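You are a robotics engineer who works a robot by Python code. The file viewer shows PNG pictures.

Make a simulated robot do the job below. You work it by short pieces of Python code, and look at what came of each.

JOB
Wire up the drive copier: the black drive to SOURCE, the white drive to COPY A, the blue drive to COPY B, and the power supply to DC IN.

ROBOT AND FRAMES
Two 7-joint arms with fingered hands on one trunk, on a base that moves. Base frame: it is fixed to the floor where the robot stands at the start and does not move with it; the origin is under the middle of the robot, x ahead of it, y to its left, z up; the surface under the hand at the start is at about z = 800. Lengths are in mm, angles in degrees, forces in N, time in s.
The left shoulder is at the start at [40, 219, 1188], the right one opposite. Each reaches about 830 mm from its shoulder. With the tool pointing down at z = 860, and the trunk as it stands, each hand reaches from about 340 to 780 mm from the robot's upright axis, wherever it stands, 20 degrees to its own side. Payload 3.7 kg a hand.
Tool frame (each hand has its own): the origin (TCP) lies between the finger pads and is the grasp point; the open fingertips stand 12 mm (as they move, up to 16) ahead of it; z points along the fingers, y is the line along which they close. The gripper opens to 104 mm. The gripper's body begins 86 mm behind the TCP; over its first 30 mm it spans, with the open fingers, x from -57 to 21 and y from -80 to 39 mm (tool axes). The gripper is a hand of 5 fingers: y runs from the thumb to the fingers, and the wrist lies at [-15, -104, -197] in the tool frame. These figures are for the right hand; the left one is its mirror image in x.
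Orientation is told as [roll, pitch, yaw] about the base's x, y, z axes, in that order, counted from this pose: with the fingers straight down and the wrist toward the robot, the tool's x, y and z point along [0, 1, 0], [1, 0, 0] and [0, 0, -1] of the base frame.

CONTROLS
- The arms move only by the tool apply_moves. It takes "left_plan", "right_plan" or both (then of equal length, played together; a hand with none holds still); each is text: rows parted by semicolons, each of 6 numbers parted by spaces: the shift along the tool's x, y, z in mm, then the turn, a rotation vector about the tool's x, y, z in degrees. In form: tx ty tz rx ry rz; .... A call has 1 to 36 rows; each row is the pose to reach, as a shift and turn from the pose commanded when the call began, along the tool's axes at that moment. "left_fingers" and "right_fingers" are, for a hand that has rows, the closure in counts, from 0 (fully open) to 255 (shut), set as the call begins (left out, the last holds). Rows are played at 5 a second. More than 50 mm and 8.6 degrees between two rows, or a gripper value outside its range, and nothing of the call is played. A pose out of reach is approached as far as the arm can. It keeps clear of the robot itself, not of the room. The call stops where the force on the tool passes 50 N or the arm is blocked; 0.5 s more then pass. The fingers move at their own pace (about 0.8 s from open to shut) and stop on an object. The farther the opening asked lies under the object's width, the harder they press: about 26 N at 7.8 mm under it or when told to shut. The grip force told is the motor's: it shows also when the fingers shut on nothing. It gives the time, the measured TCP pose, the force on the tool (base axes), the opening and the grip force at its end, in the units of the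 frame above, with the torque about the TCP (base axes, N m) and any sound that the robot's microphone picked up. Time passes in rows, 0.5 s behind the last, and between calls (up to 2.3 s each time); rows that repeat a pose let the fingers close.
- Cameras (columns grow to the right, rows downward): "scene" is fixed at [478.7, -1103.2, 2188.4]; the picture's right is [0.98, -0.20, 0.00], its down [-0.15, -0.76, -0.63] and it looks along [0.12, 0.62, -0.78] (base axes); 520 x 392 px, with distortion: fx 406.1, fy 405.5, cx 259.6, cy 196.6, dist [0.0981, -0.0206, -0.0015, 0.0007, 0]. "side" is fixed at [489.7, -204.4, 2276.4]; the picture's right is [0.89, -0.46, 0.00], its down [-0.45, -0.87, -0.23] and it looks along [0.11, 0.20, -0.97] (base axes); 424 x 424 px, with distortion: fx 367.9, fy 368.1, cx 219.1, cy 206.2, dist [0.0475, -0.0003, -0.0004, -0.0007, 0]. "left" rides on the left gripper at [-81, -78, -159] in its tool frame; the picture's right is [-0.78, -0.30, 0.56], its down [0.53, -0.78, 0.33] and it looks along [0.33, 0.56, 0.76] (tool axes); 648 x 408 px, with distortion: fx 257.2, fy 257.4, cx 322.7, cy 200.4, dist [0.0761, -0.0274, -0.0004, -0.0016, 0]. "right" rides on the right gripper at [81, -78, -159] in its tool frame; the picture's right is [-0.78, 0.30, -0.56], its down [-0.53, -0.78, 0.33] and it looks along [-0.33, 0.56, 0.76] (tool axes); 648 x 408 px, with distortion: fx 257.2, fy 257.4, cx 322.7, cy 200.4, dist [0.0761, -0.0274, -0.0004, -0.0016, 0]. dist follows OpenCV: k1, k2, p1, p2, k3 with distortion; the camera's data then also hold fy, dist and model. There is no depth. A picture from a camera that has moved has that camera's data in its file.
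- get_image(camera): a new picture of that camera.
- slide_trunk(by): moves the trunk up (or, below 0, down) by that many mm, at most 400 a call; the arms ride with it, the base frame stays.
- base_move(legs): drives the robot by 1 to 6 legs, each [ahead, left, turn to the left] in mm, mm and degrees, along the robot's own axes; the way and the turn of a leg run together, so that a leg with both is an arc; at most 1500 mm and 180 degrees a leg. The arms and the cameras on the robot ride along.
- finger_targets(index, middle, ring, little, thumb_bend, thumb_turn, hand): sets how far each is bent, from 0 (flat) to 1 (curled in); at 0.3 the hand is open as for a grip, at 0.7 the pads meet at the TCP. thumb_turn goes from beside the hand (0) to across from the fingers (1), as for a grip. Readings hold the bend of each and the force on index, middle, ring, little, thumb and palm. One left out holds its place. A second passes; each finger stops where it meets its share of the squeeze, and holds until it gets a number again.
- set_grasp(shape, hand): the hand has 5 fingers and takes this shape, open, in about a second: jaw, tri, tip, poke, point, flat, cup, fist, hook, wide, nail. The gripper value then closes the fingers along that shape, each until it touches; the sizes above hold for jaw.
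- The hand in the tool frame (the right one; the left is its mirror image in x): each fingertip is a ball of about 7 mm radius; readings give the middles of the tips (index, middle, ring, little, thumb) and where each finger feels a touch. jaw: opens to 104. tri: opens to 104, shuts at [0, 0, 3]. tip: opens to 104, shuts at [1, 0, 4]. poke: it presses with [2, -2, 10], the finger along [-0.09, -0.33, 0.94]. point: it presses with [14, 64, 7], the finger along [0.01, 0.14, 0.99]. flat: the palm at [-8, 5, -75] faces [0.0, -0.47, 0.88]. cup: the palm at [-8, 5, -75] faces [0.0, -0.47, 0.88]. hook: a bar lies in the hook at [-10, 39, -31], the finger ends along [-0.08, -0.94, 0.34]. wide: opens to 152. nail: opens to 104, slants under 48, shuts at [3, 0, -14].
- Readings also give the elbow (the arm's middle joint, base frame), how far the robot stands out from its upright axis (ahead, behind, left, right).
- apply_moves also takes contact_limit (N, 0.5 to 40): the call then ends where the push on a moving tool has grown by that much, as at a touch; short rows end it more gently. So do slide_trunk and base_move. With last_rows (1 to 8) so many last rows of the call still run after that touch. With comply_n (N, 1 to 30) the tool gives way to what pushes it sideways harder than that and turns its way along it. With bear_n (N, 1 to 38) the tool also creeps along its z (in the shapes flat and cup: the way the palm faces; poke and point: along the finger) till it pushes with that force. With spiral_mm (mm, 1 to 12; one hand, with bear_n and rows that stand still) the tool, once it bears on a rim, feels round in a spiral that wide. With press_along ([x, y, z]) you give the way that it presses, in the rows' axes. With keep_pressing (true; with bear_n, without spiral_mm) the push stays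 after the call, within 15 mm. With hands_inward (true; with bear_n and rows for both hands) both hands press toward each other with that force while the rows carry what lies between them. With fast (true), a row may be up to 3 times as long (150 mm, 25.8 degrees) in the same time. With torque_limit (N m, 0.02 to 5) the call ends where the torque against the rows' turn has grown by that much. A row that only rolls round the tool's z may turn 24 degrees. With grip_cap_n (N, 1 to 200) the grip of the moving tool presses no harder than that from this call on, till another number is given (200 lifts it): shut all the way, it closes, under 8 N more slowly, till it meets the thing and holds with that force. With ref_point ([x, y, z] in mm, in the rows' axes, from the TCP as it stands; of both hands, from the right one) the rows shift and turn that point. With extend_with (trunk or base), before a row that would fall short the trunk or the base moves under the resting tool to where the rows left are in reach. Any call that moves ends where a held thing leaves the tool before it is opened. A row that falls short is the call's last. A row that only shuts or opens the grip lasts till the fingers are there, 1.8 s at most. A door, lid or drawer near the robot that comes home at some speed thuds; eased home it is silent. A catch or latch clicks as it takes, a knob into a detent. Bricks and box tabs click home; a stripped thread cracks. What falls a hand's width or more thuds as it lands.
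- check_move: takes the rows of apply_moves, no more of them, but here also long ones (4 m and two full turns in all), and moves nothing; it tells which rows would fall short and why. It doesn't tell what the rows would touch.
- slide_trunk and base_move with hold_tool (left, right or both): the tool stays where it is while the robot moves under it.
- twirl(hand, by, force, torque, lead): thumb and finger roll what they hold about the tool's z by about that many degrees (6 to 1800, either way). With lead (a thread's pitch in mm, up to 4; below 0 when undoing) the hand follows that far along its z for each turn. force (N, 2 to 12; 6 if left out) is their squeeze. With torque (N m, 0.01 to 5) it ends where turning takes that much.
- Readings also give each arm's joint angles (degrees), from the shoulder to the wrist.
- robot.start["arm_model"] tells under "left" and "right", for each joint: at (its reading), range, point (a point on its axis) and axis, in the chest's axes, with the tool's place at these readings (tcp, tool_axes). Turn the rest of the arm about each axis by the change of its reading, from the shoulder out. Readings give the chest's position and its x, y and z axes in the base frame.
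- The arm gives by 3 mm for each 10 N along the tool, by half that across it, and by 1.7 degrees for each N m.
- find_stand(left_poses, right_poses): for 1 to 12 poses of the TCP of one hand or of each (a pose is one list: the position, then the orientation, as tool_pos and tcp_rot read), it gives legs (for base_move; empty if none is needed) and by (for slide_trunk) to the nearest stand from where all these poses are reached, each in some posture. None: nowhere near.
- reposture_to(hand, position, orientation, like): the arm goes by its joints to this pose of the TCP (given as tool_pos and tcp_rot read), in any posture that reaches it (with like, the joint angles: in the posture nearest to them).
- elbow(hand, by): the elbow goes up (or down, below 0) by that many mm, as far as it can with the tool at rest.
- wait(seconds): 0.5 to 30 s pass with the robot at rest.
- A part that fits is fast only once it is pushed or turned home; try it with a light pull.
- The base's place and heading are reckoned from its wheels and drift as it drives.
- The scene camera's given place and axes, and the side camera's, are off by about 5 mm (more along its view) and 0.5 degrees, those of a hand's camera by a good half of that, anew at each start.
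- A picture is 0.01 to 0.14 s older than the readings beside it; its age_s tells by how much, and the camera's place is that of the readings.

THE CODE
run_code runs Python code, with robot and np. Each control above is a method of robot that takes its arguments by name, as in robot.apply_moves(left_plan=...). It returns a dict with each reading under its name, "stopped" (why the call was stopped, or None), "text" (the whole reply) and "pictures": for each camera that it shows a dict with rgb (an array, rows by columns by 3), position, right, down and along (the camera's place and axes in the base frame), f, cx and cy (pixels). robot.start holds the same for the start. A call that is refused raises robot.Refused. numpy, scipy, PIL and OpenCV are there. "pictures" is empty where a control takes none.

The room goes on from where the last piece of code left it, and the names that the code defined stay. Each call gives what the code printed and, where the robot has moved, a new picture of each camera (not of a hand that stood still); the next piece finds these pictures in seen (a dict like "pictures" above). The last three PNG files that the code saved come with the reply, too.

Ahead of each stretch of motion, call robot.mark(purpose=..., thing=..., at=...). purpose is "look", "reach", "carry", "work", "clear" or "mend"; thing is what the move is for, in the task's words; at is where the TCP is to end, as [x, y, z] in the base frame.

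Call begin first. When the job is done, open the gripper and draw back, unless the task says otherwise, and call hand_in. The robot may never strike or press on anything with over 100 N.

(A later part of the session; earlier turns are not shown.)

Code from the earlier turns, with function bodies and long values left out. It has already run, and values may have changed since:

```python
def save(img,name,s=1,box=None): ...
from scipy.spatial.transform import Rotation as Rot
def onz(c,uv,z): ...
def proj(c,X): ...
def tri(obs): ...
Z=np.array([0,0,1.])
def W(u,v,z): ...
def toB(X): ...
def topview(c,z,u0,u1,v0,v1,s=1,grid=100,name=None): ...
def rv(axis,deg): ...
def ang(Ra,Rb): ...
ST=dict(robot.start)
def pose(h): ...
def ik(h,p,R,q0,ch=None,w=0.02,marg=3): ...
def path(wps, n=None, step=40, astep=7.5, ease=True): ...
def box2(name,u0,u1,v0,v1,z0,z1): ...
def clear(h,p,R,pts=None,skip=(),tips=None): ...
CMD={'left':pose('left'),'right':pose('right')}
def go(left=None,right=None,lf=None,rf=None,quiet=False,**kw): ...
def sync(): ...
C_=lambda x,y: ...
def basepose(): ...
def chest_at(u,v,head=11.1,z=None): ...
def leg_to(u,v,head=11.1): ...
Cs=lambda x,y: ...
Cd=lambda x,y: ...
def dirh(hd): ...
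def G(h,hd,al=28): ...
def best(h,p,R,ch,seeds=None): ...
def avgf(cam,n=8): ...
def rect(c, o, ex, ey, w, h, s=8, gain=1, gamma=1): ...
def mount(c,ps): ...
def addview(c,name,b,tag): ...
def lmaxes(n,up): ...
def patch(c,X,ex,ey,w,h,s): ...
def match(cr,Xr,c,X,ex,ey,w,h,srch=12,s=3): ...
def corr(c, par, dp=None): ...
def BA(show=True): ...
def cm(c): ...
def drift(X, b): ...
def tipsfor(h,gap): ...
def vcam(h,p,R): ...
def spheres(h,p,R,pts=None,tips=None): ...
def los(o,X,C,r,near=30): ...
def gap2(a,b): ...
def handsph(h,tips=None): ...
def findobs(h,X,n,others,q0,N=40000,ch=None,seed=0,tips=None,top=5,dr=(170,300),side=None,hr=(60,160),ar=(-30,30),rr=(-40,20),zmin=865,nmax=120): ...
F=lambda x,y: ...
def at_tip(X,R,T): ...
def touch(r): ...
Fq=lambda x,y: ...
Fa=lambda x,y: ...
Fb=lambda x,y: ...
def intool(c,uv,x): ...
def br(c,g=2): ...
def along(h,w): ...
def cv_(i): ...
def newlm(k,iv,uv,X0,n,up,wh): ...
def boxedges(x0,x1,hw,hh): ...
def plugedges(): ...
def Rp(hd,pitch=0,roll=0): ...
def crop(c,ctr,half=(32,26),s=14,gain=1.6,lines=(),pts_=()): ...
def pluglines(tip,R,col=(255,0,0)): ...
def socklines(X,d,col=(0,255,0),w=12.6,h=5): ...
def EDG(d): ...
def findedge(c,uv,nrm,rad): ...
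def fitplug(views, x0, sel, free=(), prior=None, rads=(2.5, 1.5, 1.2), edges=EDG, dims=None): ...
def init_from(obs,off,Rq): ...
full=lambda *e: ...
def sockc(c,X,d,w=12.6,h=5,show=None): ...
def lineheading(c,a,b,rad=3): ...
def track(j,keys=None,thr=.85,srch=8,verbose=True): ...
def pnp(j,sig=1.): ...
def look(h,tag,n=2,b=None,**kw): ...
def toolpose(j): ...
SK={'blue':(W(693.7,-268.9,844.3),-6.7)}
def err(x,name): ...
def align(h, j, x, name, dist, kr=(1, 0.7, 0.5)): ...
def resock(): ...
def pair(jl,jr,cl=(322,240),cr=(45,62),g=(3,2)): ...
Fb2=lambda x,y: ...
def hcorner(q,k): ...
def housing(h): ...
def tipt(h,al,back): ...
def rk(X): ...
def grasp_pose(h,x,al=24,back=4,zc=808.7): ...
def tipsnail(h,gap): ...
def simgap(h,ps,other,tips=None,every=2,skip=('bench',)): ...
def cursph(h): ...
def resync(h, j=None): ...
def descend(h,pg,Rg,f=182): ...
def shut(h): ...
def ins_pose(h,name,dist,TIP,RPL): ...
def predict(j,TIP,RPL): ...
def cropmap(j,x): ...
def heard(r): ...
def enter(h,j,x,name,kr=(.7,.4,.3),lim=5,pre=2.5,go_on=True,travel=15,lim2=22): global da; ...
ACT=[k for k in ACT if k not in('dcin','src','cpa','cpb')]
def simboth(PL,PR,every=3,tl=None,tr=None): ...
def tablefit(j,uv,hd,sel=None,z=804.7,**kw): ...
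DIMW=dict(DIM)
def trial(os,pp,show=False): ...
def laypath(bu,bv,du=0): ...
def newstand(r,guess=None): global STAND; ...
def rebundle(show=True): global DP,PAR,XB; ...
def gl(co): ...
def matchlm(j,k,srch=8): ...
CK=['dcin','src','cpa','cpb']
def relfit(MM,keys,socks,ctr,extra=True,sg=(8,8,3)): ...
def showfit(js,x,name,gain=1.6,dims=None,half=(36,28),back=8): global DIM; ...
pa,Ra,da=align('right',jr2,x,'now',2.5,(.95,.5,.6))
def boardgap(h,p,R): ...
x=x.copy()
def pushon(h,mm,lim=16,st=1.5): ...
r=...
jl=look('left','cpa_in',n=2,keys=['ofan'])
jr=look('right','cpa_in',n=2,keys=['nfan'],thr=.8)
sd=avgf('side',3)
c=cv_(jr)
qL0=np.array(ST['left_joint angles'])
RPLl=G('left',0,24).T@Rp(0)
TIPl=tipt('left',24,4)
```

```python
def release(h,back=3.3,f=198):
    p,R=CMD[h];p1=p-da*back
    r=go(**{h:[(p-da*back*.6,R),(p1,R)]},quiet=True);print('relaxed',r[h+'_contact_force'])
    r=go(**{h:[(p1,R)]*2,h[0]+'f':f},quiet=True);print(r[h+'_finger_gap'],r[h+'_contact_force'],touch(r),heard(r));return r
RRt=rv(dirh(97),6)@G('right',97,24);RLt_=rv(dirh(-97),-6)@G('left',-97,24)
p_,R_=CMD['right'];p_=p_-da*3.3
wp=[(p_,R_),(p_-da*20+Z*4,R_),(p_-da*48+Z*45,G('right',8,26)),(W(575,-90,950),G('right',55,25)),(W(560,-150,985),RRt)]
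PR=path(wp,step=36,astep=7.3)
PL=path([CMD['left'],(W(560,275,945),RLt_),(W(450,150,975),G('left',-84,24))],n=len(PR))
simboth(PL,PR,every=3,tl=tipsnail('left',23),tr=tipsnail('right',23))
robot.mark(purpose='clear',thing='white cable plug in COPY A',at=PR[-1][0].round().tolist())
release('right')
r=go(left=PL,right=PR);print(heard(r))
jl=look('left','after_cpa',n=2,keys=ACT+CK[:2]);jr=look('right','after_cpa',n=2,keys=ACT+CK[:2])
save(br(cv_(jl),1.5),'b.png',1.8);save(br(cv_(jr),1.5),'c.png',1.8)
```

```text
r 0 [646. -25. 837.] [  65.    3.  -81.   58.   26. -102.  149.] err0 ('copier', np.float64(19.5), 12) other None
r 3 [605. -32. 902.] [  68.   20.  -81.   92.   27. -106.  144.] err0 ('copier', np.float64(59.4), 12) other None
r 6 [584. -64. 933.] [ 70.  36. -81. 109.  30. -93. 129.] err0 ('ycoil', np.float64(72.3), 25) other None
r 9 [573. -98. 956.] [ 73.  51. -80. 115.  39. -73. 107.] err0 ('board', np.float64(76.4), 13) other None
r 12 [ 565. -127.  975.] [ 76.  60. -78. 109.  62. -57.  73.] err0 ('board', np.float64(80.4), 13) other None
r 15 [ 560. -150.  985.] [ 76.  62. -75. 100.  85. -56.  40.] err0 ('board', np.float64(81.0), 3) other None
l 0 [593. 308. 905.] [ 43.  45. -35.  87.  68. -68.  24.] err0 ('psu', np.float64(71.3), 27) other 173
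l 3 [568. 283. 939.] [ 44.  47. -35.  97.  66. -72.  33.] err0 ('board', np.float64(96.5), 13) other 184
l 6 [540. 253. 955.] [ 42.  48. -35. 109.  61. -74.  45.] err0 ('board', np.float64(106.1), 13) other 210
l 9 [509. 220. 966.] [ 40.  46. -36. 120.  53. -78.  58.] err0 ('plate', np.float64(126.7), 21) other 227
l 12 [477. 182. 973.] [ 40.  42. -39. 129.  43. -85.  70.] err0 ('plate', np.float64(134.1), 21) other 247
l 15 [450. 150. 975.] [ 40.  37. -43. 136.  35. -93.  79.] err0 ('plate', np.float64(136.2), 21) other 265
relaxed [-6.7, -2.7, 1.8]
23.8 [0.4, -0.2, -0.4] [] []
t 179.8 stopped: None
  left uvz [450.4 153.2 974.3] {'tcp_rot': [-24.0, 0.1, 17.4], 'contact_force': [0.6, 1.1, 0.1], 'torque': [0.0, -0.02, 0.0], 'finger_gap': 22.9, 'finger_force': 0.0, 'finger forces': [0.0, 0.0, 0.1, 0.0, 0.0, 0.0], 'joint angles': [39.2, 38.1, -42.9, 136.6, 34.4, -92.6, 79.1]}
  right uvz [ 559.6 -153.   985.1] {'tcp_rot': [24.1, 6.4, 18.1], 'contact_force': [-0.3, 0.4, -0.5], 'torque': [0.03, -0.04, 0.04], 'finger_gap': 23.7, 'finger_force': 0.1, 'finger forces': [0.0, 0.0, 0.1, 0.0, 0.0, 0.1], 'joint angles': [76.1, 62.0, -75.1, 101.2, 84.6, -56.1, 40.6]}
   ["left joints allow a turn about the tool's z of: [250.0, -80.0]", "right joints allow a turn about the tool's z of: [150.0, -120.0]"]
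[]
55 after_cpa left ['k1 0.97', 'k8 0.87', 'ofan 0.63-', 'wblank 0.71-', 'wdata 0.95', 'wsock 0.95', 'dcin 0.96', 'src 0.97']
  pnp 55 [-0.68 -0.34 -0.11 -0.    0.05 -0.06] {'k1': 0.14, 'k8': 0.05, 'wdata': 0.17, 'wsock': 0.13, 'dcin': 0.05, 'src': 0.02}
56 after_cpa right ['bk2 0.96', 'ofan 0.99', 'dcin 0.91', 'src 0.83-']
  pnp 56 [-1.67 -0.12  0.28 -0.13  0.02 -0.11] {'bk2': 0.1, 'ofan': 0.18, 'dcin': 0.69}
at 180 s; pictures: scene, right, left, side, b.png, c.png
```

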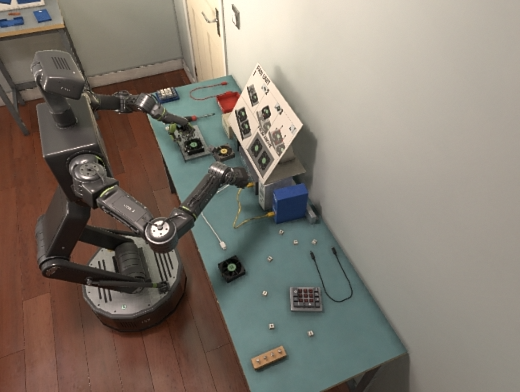

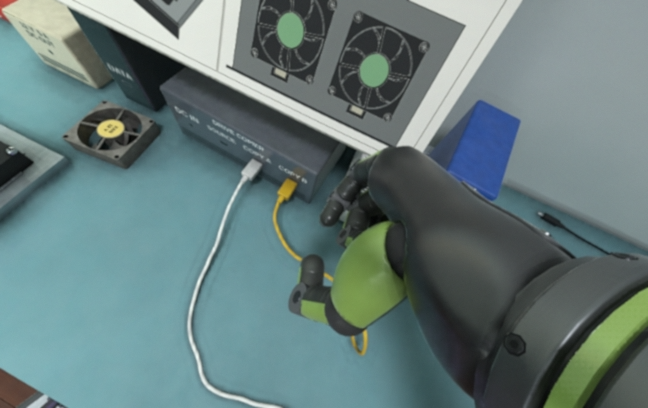

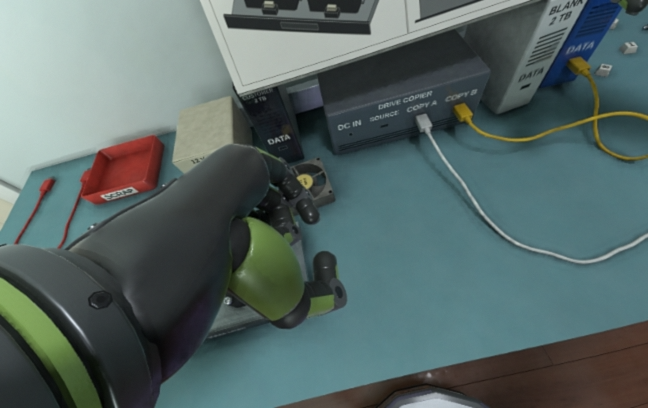

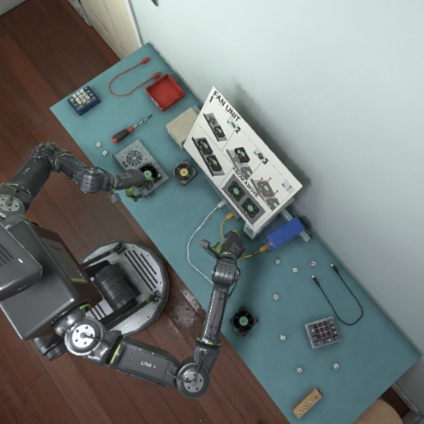

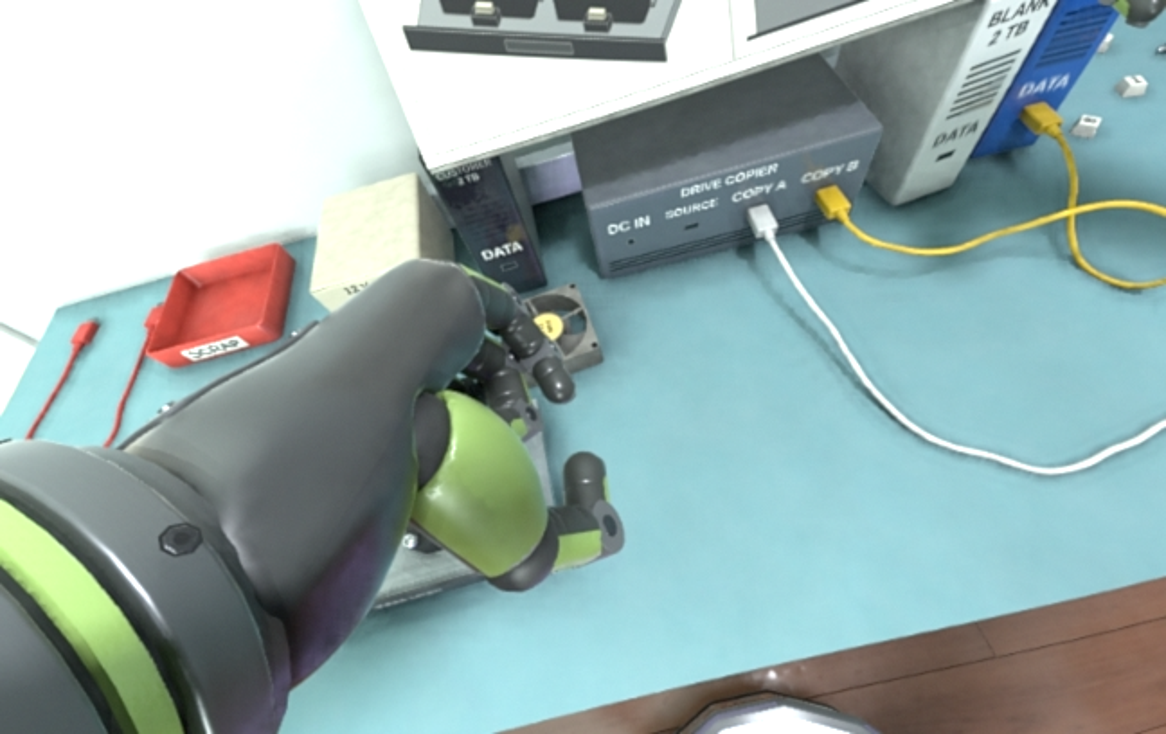

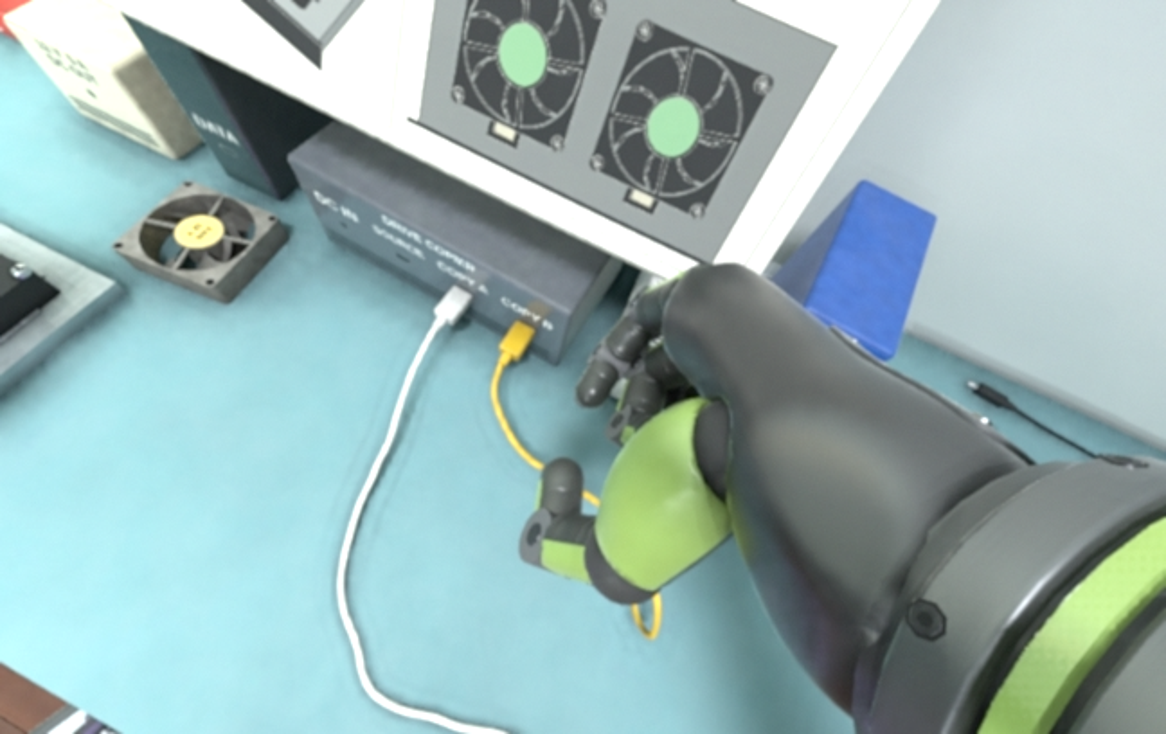

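```python
b,_=basepose();leg=leg_to(70,-335);print(leg)
robot.mark(purpose='reach',thing='white cable, second plug',at=(CMD['left'][0]+W(70,-335,0)-b).round().tolist())
r=robot.base_move(legs=[leg]);newstand(r,[4,-6,-.15])
print(toB(pose('right')[0]),toB(pose('left')[0]))
jl=look('left','stand4',n=2,srch=12);jr=look('right','stand4',n=2,srch=12)
rebundle()
save(br(cv_(jl),1.3),'b.png',1.8);save(br(cv_(jr),1.3),'c.png',1.8)
```

```text
[27.774597643409706, -399.3401757598625, -0.20000000000000107]
stand 4 [  61.1 -330.2    0. ] [123.5, -312.3, 10.8] None []
[ 584.4 -552.4  985.7] [ 477.3 -246.1  973.8]
57 stand4 left ['bk1 0.97', 'bk2 0.95', 'k1 0.96', 'k2 0.99', 'k5 0.93', 'k8 0.91', 'kp0 0.96', 'kpnum 0.89', 'nfan 0.99', 'wblank 0.97']
  pnp 57 [ 0.83 -0.05 -0.25 -0.04 -0.11  0.1 ] {'bk1': 0.15, 'bk2': 0.16, 'k1': 0.14, 'k2': 0.04, 'k5': 0.1, 'k8': 0.05, 'kp0': 0.06, 'kpnum': 0.47, 'nfan': 0.03, 'wblank': 0.01}
58 stand4 right ['bk1 0.92', 'bk2 0.90', 'k1 0.96', 'k2 0.97', 'k5 0.91', 'k8 0.94', 'nfan 0.99', 'wblank 0.93', 'wdata 0.87', 'wsock 0.99']
  pnp 58 [ 2.72 -1.8   0.76  0.1  -0.    0.01] {'bk1': 0.16, 'bk2': 0.24, 'k1': 0.17, 'k2': 0.1, 'k5': 0.2, 'k8': 0.26, 'nfan': 0.02, 'wblank': 0.03, 'wdata': 0.11, 'wsock': 0.16}
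{'m': {'left': array([ 1.25,  2.94, -0.17, -0.47, -0.01, -0.19]), 'right': array([ 3.4 ,  0.68,  2.89, -0.14,  0.34,  0.01])}, 'b': {1: array([ 0.21,  0.51, -0.09]), 2: array([ 4.5 , -8.24, -0.2 ]), 3: array([ 2.97, -4.06, -0.12]), 4: array([ 5.62, -7.39, -0.09])}} 
sd [0.46 0.46 0.49 0.06 0.06 0.06 0.49 0.59 0.55 0.06 0.06 0.06 1.46 1.88 0.14 0.71 0.77 0.07 0.61 0.99 0.07 0.91 1.33 0.11] 
rms px 0.08516664220757897 dp rms [0.45 0.42 0.38 0.04 0.04 0.04]
at 183 s; pictures: scene, right, left, side, b.png, c.png
```

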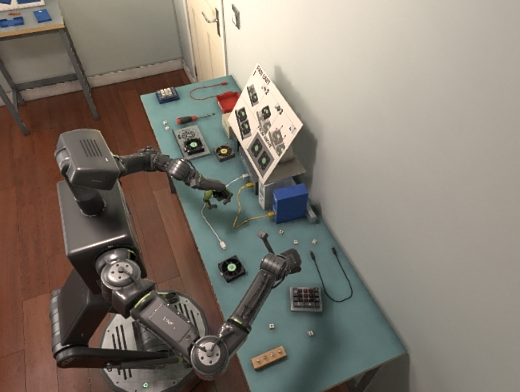

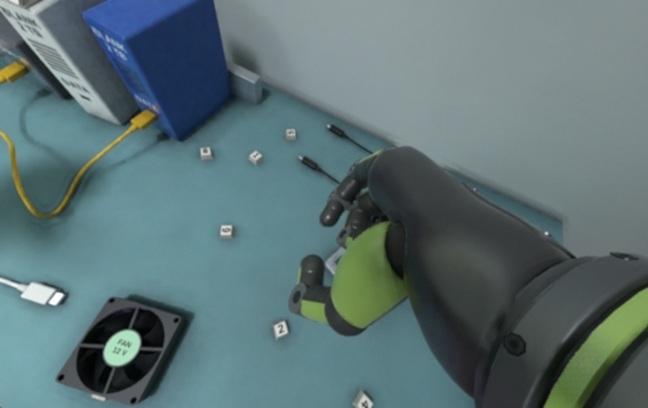

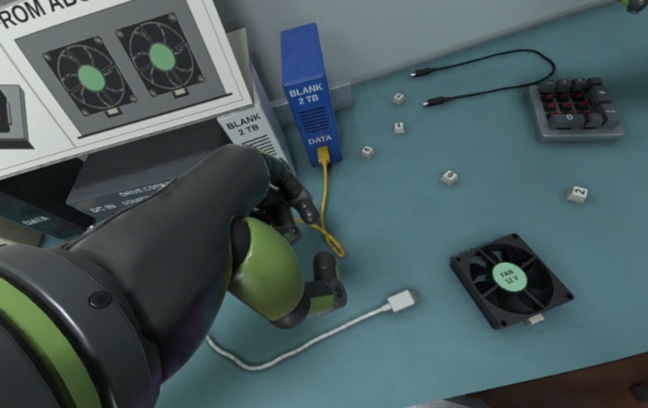

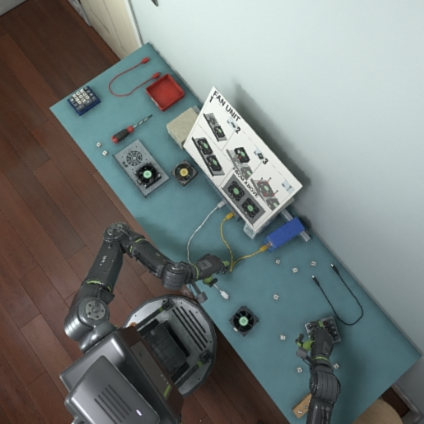

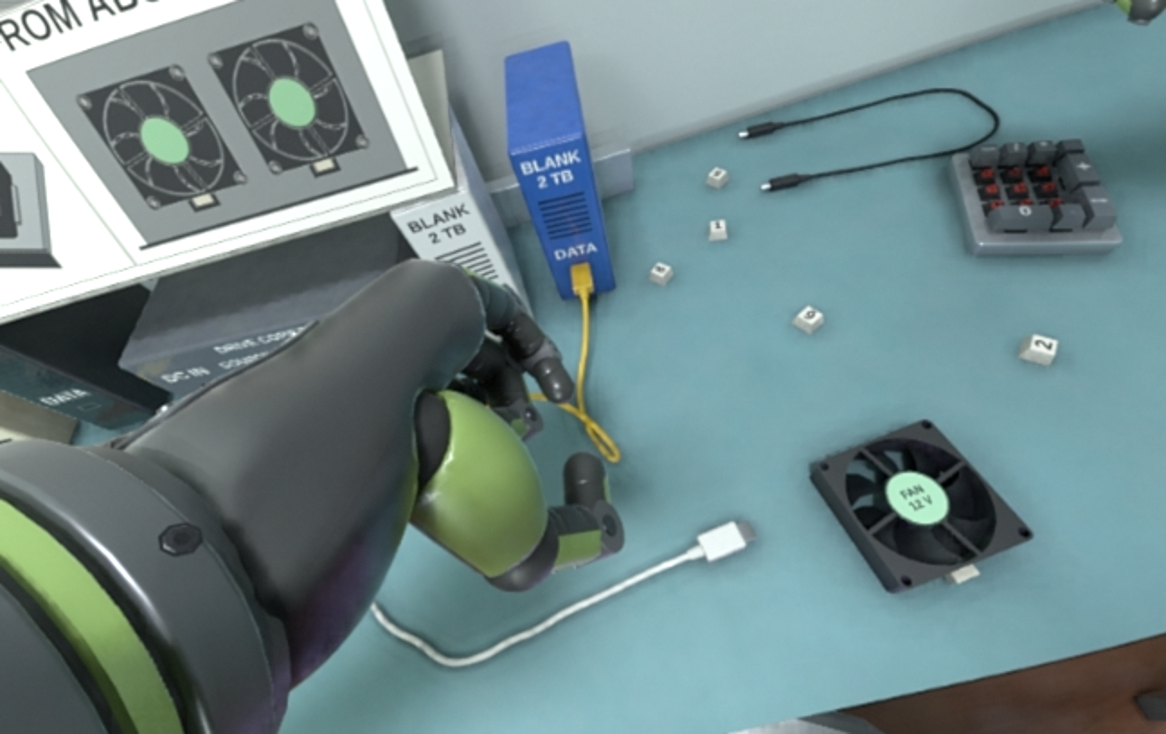

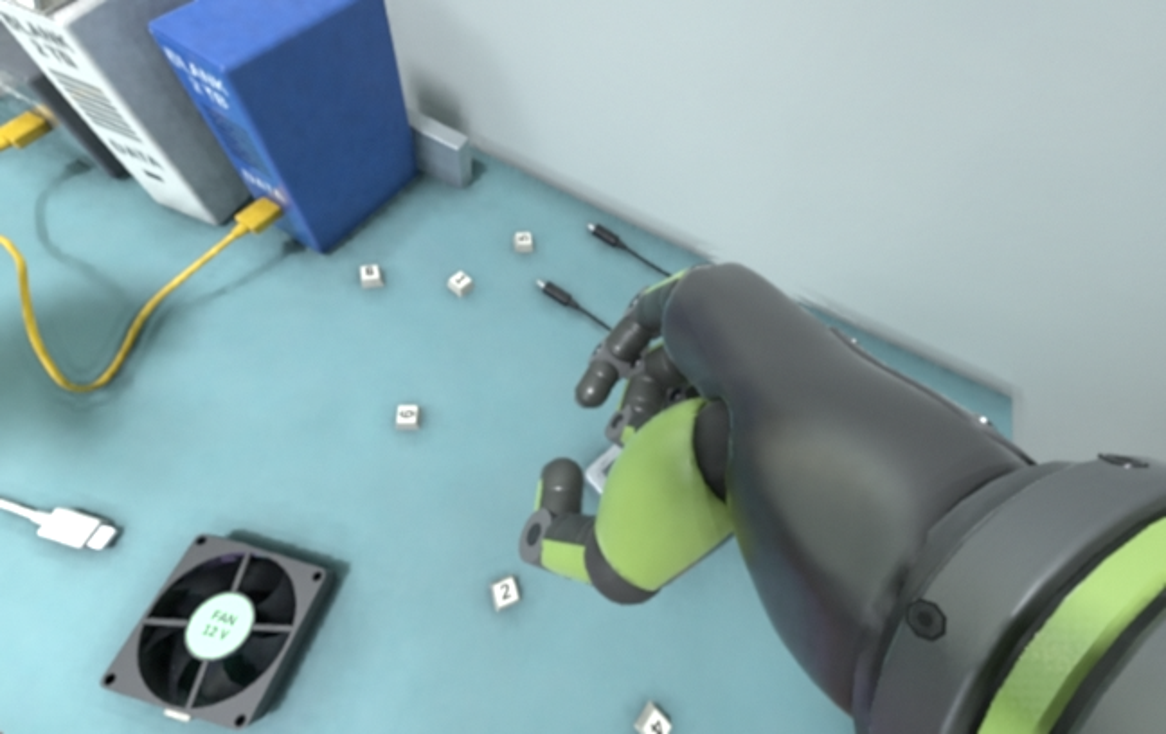

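```python
X,e=tri([(cv_(jl),(401,301)),(cv_(jr),(37,293))]);print(toB(X),e)
x0=np.r_[X[:2],805.3]+dirh(-80)*23;x0=np.r_[x0,-80,0,0]
xw3=fitplug([cv_(jl),cv_(jr)],x0,[full('sL','sR','sF','bL','bF','bB','bRb'),full('sL','sR','sF','bL','bR','bB')],prior=(x0,[10,10,.5,10,1,2]),rads=(3,2,1.3),dims=DIMW)
showfit([jl,jr],xw3,None,1.1,DIMW,half=(30,22),back=18)
def curvepts(c,pts): return np.array(pts,float)
# yellow loop: epipolar match of a few points
ylL=[(325,165),(324,200),(322,225),(328,243),(338,255),(343,253),(336,241),(322,229),(308,223),(296,221)]
ylR=np.array([(133,128),(110,146),(88,165),(76,180),(67,199),(57,213),(44,216),(32,210),(22,195),(15,175),(12,152),(8,140),(0,132)],float)
t=np.linspace(0,len(ylR)-1,200);dR=np.c_[np.interp(t,range(len(ylR)),ylR[:,0]),np.interp(t,range(len(ylR)),ylR[:,1])]
for uv in ylL:
    rs=[tri([(cv_(jl),uv),(cv_(jr),u)]) for u in dR];es=np.array([r_[1].sum() for r_ in rs]);mi=[i for i in range(1,199) if es[i]<es[i-1] and es[i]<=es[i+1] and es[i]<4]
    print(uv,[toB(rs[i][0]).round() for i in mi])
```

```text
[ 457.6 -313.7  809. ] [0.4 0.4]
tip [ 461.87 -336.69  804.25] hpr [-81.82  -0.56   4.34] {} sd [0.14 0.12 0.34 0.36 0.68 1.15] 
  res {'0sL': -0.34, '0sR': -0.21, '0sF': 0.03, '0bL': -0.08, '0bF': -0.09, '0bB': 0.17, '0bRb': 0.16, '1sL': 0.42, '1sR': -0.21, '1sF': 0.13, '1bL': 0.68, '1bR': -0.14, '1bB': 0.04}
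(325, 165) [array([ 666., -269.,  844.])]
(324, 200) [array([ 613., -254.,  829.]), array([ 564., -259.,  904.])]
(322, 225) [array([ 584., -241.,  810.]), array([ 550., -247.,  873.])]
(328, 243) [array([ 558., -243.,  799.]), array([ 536., -247.,  849.])]
(338, 255) [array([ 534., -253.,  806.]), array([ 527., -254.,  824.])]
(343, 253) [array([ 529., -261.,  820.]), array([ 527., -262.,  826.])]
(336, 241) [array([ 553., -255.,  811.]), array([ 533., -258.,  854.])]
(322, 229) [array([ 579., -239.,  806.]), array([ 547., -246.,  868.])]
(308, 223) [array([ 606., -217.,  788.]), array([ 560., -230.,  870.])]
(296, 221) [array([ 629., -193.,  763.]), array([ 569., -215.,  867.])]
at 183 s; pictures: a.png
```

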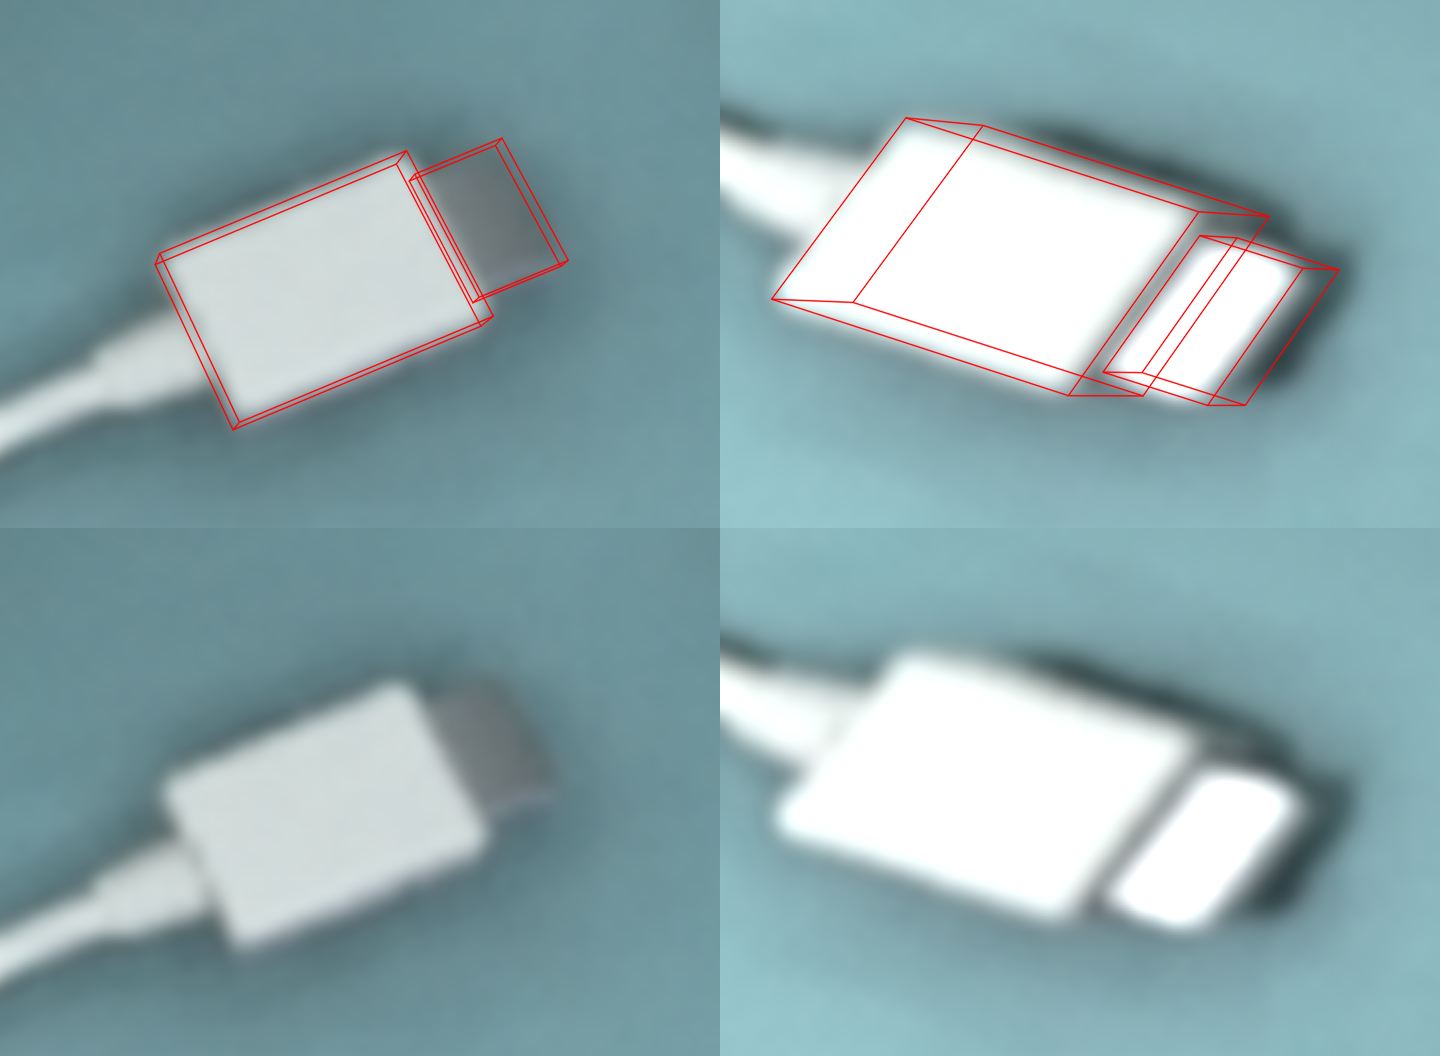

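```python
box2('ycoil',523,585,-266,-205,802,874);box2('yarch',570,595,-205,-110,802,860);box2('wplugA',640,680,-40,-21,838,851)
pg,Rg=grasp_pose('left',xw3,24,4)
PL=path([CMD['left'],(pg+Z*60-dirh(-82)*4,Rg),(pg+Z*10,Rg)],step=30)
po=W(598,-520,897);PR=path([CMD['right'],(po,RRt)],n=len(PL))
simboth(PL+[(pg,Rg)],PR+[PR[-1]],every=2,tl=tipsnail('left',32),tr=tipsnail('right',23))
print(proj(vcam('right',po,RRt),rk(SK['white'][0])))
if clear('left',pg,Rg,None,('bench',),tipsnail('left',32))[1]>3:
    robot.mark(purpose='reach',thing='white cable, second plug',at=pg.round().tolist())
    r=go(left=PL,right=PR,lf=182)
    jl=look('left','w2hover',n=2)
    x=fitplug([cv_(jl)],xw3[:6],[full('sL','sR','sF','bF','bB')+[('bL',.7,1),('bR',.7,1)]],prior=(xw3[:6],[3,3,.3,3,.5,.5]),rads=(3,2,1.3),dims=DIMW)
    showfit([jl],x,None,1.2,DIMW,half=(46,34),back=18)
    pg2,Rg2=grasp_pose('left',x,24,4);print(toB(pg2-pg),ang(Rg,Rg2),toB(rk(toolpose(jl)[0])-CMD['left'][0]))
```

```text
r 0 [ 586. -549.  977.] [ 75.  61. -76. 100.  84. -55.  41.] err0 ('keypad', np.float64(142.2), 21) other None
r 2 [ 590. -538.  947.] [ 73.  59. -77.  99.  81. -51.  41.] err0 ('keypad', np.float64(112.9), 21) other None
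r 4 [ 595. -527.  917.] [ 70.  56. -79.  97.  78. -48.  42.] err0 ('keypad', np.float64(83.4), 25) other None
r 6 [ 598. -520.  897.] [ 68.  55. -79.  95.  76. -46.  43.] err0 ('keypad', np.float64(64.3), 25) other None
r 7 [ 598. -520.  897.] [ 68.  55. -79.  95.  76. -46.  43.] err0 ('keypad', np.float64(64.3), 25) other None
l 0 [ 472. -257.  958.] [ 38.  37. -46. 136.  30. -92.  80.] err0 ('ycoil', np.float64(94.4), 21) other 259
l 2 [ 459. -287.  904.] [ 31.  33. -54. 133.  17. -88.  83.] err0 ('ycoil', np.float64(54.6), 12) other 235
l 4 [ 454. -301.  846.] [ 25.  31. -59. 127.   7. -80.  85.] err0 ('ycoil', np.float64(36.0), 13) other 226
l 6 [ 455. -304.  804.] [ 22.  31. -61. 121.   3. -73.  86.] err0 ('ycoil', np.float64(32.2), 11) other 227
l 7 [ 455. -304.  794.] [ 21.  31. -61. 120.   2. -71.  87.] err0 ('ycoil', np.float64(32.2), 11) other 231
[60.  56.6]
t 185.6 stopped: None
  left uvz [ 455.8 -303.4  804.7] {'tcp_rot': [-23.9, -0.2, 19.1], 'contact_force': [-0.3, 0.1, 0.1], 'torque': [0.01, -0.02, -0.03], 'finger_gap': 28.8, 'finger_force': 0.1, 'finger forces': [0.0, 0.0, 0.0, 0.0, 0.1, 0.0], 'joint angles': [21.6, 31.1, -60.7, 121.8, 2.3, -73.2, 85.8]}
  right uvz [ 598.6 -515.9  896.9] {'tcp_rot': [24.0, 6.1, 18.2], 'contact_force': [-0.5, 0.1, -0.3], 'torque': [-0.01, -0.01, -0.01], 'finger_gap': 23.7, 'finger_force': 0.0, 'finger forces': [0.0, 0.1, 0.1, 0.0, 0.0, 0.0], 'joint angles': [67.3, 54.6, -78.4, 96.4, 74.6, -46.6, 43.7]}
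   ["left joints allow a turn about the tool's z of: [350.0, -60.0]", "right joints allow a turn about the tool's z of: [150.0, -110.0]"]
59 w2hover left ['k1 0.95', 'k2 0.97', 'k8 0.93', 'nfan 0.99', 'wdata 0.86', 'wsock 0.98']
  pnp 59 [-0.74  0.76 -0.36 -0.05  0.11  0.09] {'k1': 0.09, 'k2': 0.04, 'k8': 0.15, 'nfan': 0.01, 'wdata': 0.13, 'wsock': 0.1}
tip [ 461.7  -336.06  804.1 ] hpr [-80.94  -0.45   0.2 ] {} sd [0.21 0.09 0.37 0.56 0.51 0.96] 
  res {'0sL': 0.08, '0sR': -0.08, '0sF': -0.07, '0bF': -0.0, '0bB': 0.33, '0bL': -0.04, '0bR': 0.03}
[-0.5  0.6  0. ] 0.8810159648147895 [0.1 0.5 0.5]
at 186 s; pictures: scene, right, left, side, a.png
```

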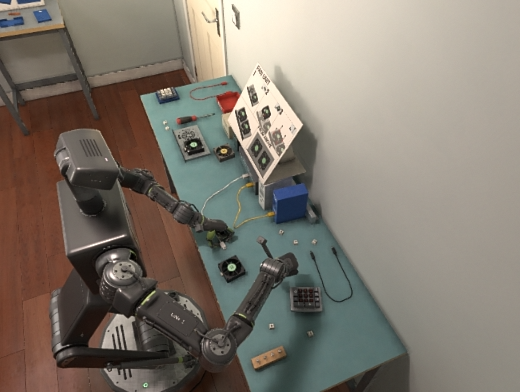

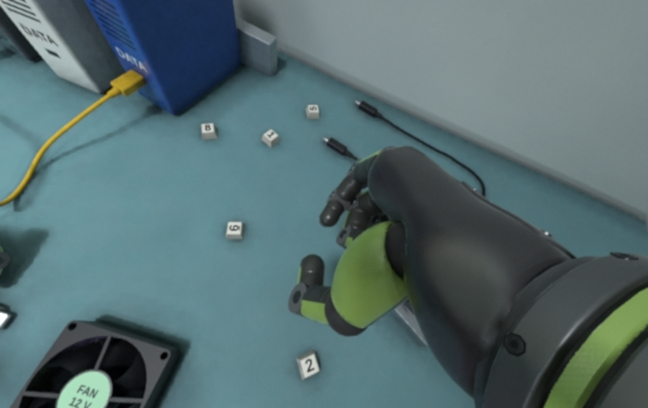

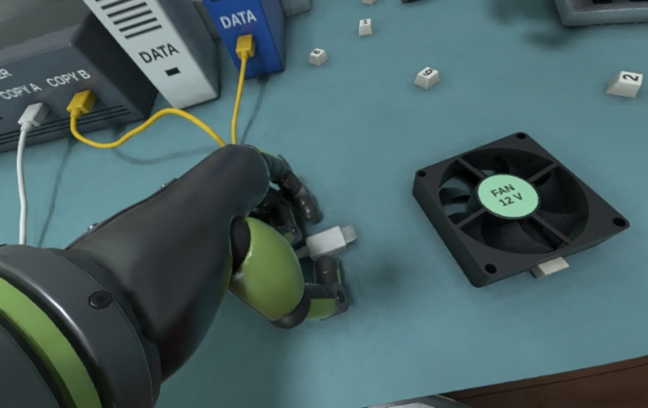

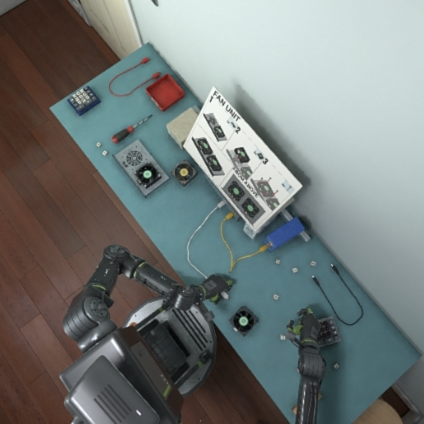

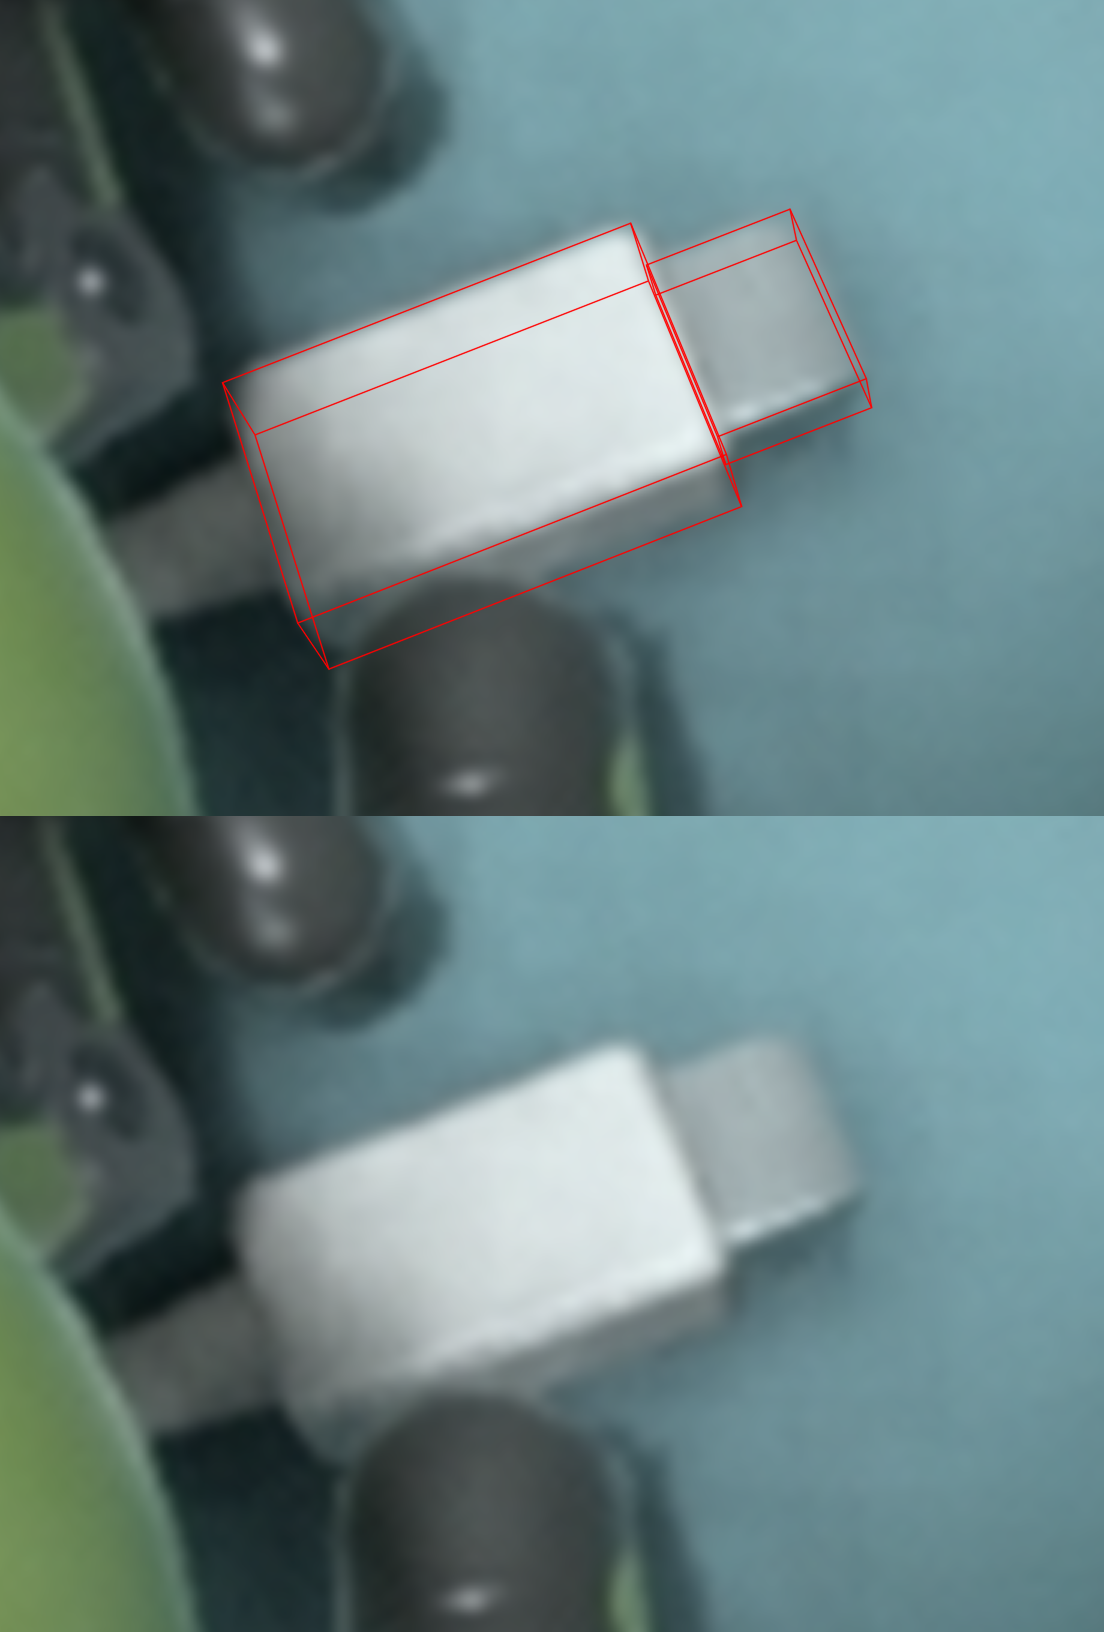

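```python
xw3=x.copy()
robot.mark(purpose='reach',thing='white cable, second plug',at=pg2.round().tolist())
r=descend('left',pg2,Rg2);r=shut('left')
jl=look('left','w2grip',n=3)
selTL=full('sL','sR','sF','bF')+[('bL',.72,1),('bL',0,.1),('bRb',.78,1),('bR',.75,1),('bB',.85,1)]
x=fitplug([cv_(jl)],xw3[:6],[selTL],prior=(xw3[:6],[4,4,.3,6,.3,.5]),rads=(3,2,1.3),dims=DIMW)
showfit([jl],x,None,1.3,DIMW,half=(46,34),back=18)
pt,Rt_=toolpose(jl);TIP=Rt_.T@(x[:3]-pt);RPL=Rt_.T@Rp(*x[3:6]);print(TIP,TIPl,Rot.from_matrix(RPLl.T@RPL).as_euler('ZYX',degrees=True))
```

```text
t 187.4 stopped: stopped in row 6 (left hand): the force on the tool changed by as much as was asked; the commanded pose now lies on the row's line, as far along as the tool got
  left uvz [ 454.4 -303.9  793.8] {'tcp_rot': [-24.2, 0.2, 20.1], 'contact_force': [-0.3, -0.3, -0.1], 'torque': [0.02, 0.0, -0.01], 'finger_gap': 29.8, 'finger_force': 0.0, 'finger forces': [0.6, 0.1, 0.1, 0.0, 0.0, 0.0], 'joint angles': [20.3, 30.7, -60.6, 120.4, 1.0, -72.0, 86.7]}
   ["left joints allow a turn about the tool's z of: [350.0, -60.0]", "stopped in row 6 (left hand): the force on the tool changed by as much as was asked; the commanded pose now lies on the row's line, as far along as the tool got"]
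[[-1.8, 22.6, -15.2], [9.1, -3.0, -47.3], [24.6, -8.3, -55.0], [37.1, -8.3, -62.5], [-1.8, -23.0, -15.3]] ['left_touch: [[3.0, 17.0, -7.9], -, -, -, -]']
[1.8, 0.0, 0.0, 0.0, 2.7, 0.1] ['left_touch: [[2.8, 17.5, -8.6], -, -, -, [1.6, -24.9, -7.3]]']
t 189.8 stopped: None
  left uvz [ 454.  -303.4  794.3] {'tcp_rot': [-24.3, 0.0, 20.1], 'contact_force': [-2.0, 1.2, 5.2], 'torque': [0.02, -0.03, 0.02], 'finger_gap': 12.0, 'finger_force': 26.0, 'finger forces': [17.8, 0.1, 0.0, 0.0, 18.1, 0.0], 'joint angles': [20.1, 30.8, -60.6, 120.4, 0.8, -71.8, 86.7]}
   ["left joints allow a turn about the tool's z of: [350.0, -60.0]"]
[[-3.2, 9.7, -13.3], [9.2, -3.0, -49.5], [25.7, -7.0, -57.1], [36.9, -7.6, -63.4], [-3.5, -17.8, -14.7]] ['left_touch: [[0.1, 4.6, -8.6], -, -, -, [0.8, -13.3, -10.5]]']
60 w2grip left ['k1 0.96', 'k8 0.99', 'nfan 1.00', 'wdata 0.99', 'wsock 1.00']
  pnp 60 [ 1.13  0.1   0.36 -0.01  0.02  0.1 ] {'k1': 0.06, 'k8': 0.07, 'nfan': 0.05, 'wdata': 0.11, 'wsock': 0.12}
tip [ 462.17 -336.11  804.16] hpr [-78.38  -0.43   0.23] {} sd [0.19 0.1  0.3  0.63 0.3  0.48] 
  res {'0sL': 0.16, '0sR': 0.14, '0sF': -0.1, '0bF': 0.13, '0bL': 0.1, '0bRb': -1.37, '0bR': 0.08, '0bB': -0.21}
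[-26.4   0.1   0.5] [-27.1  -0.8  -1. ] [2.6 0.8 0.3]
at 190 s; pictures: scene, left, side, a.png
```

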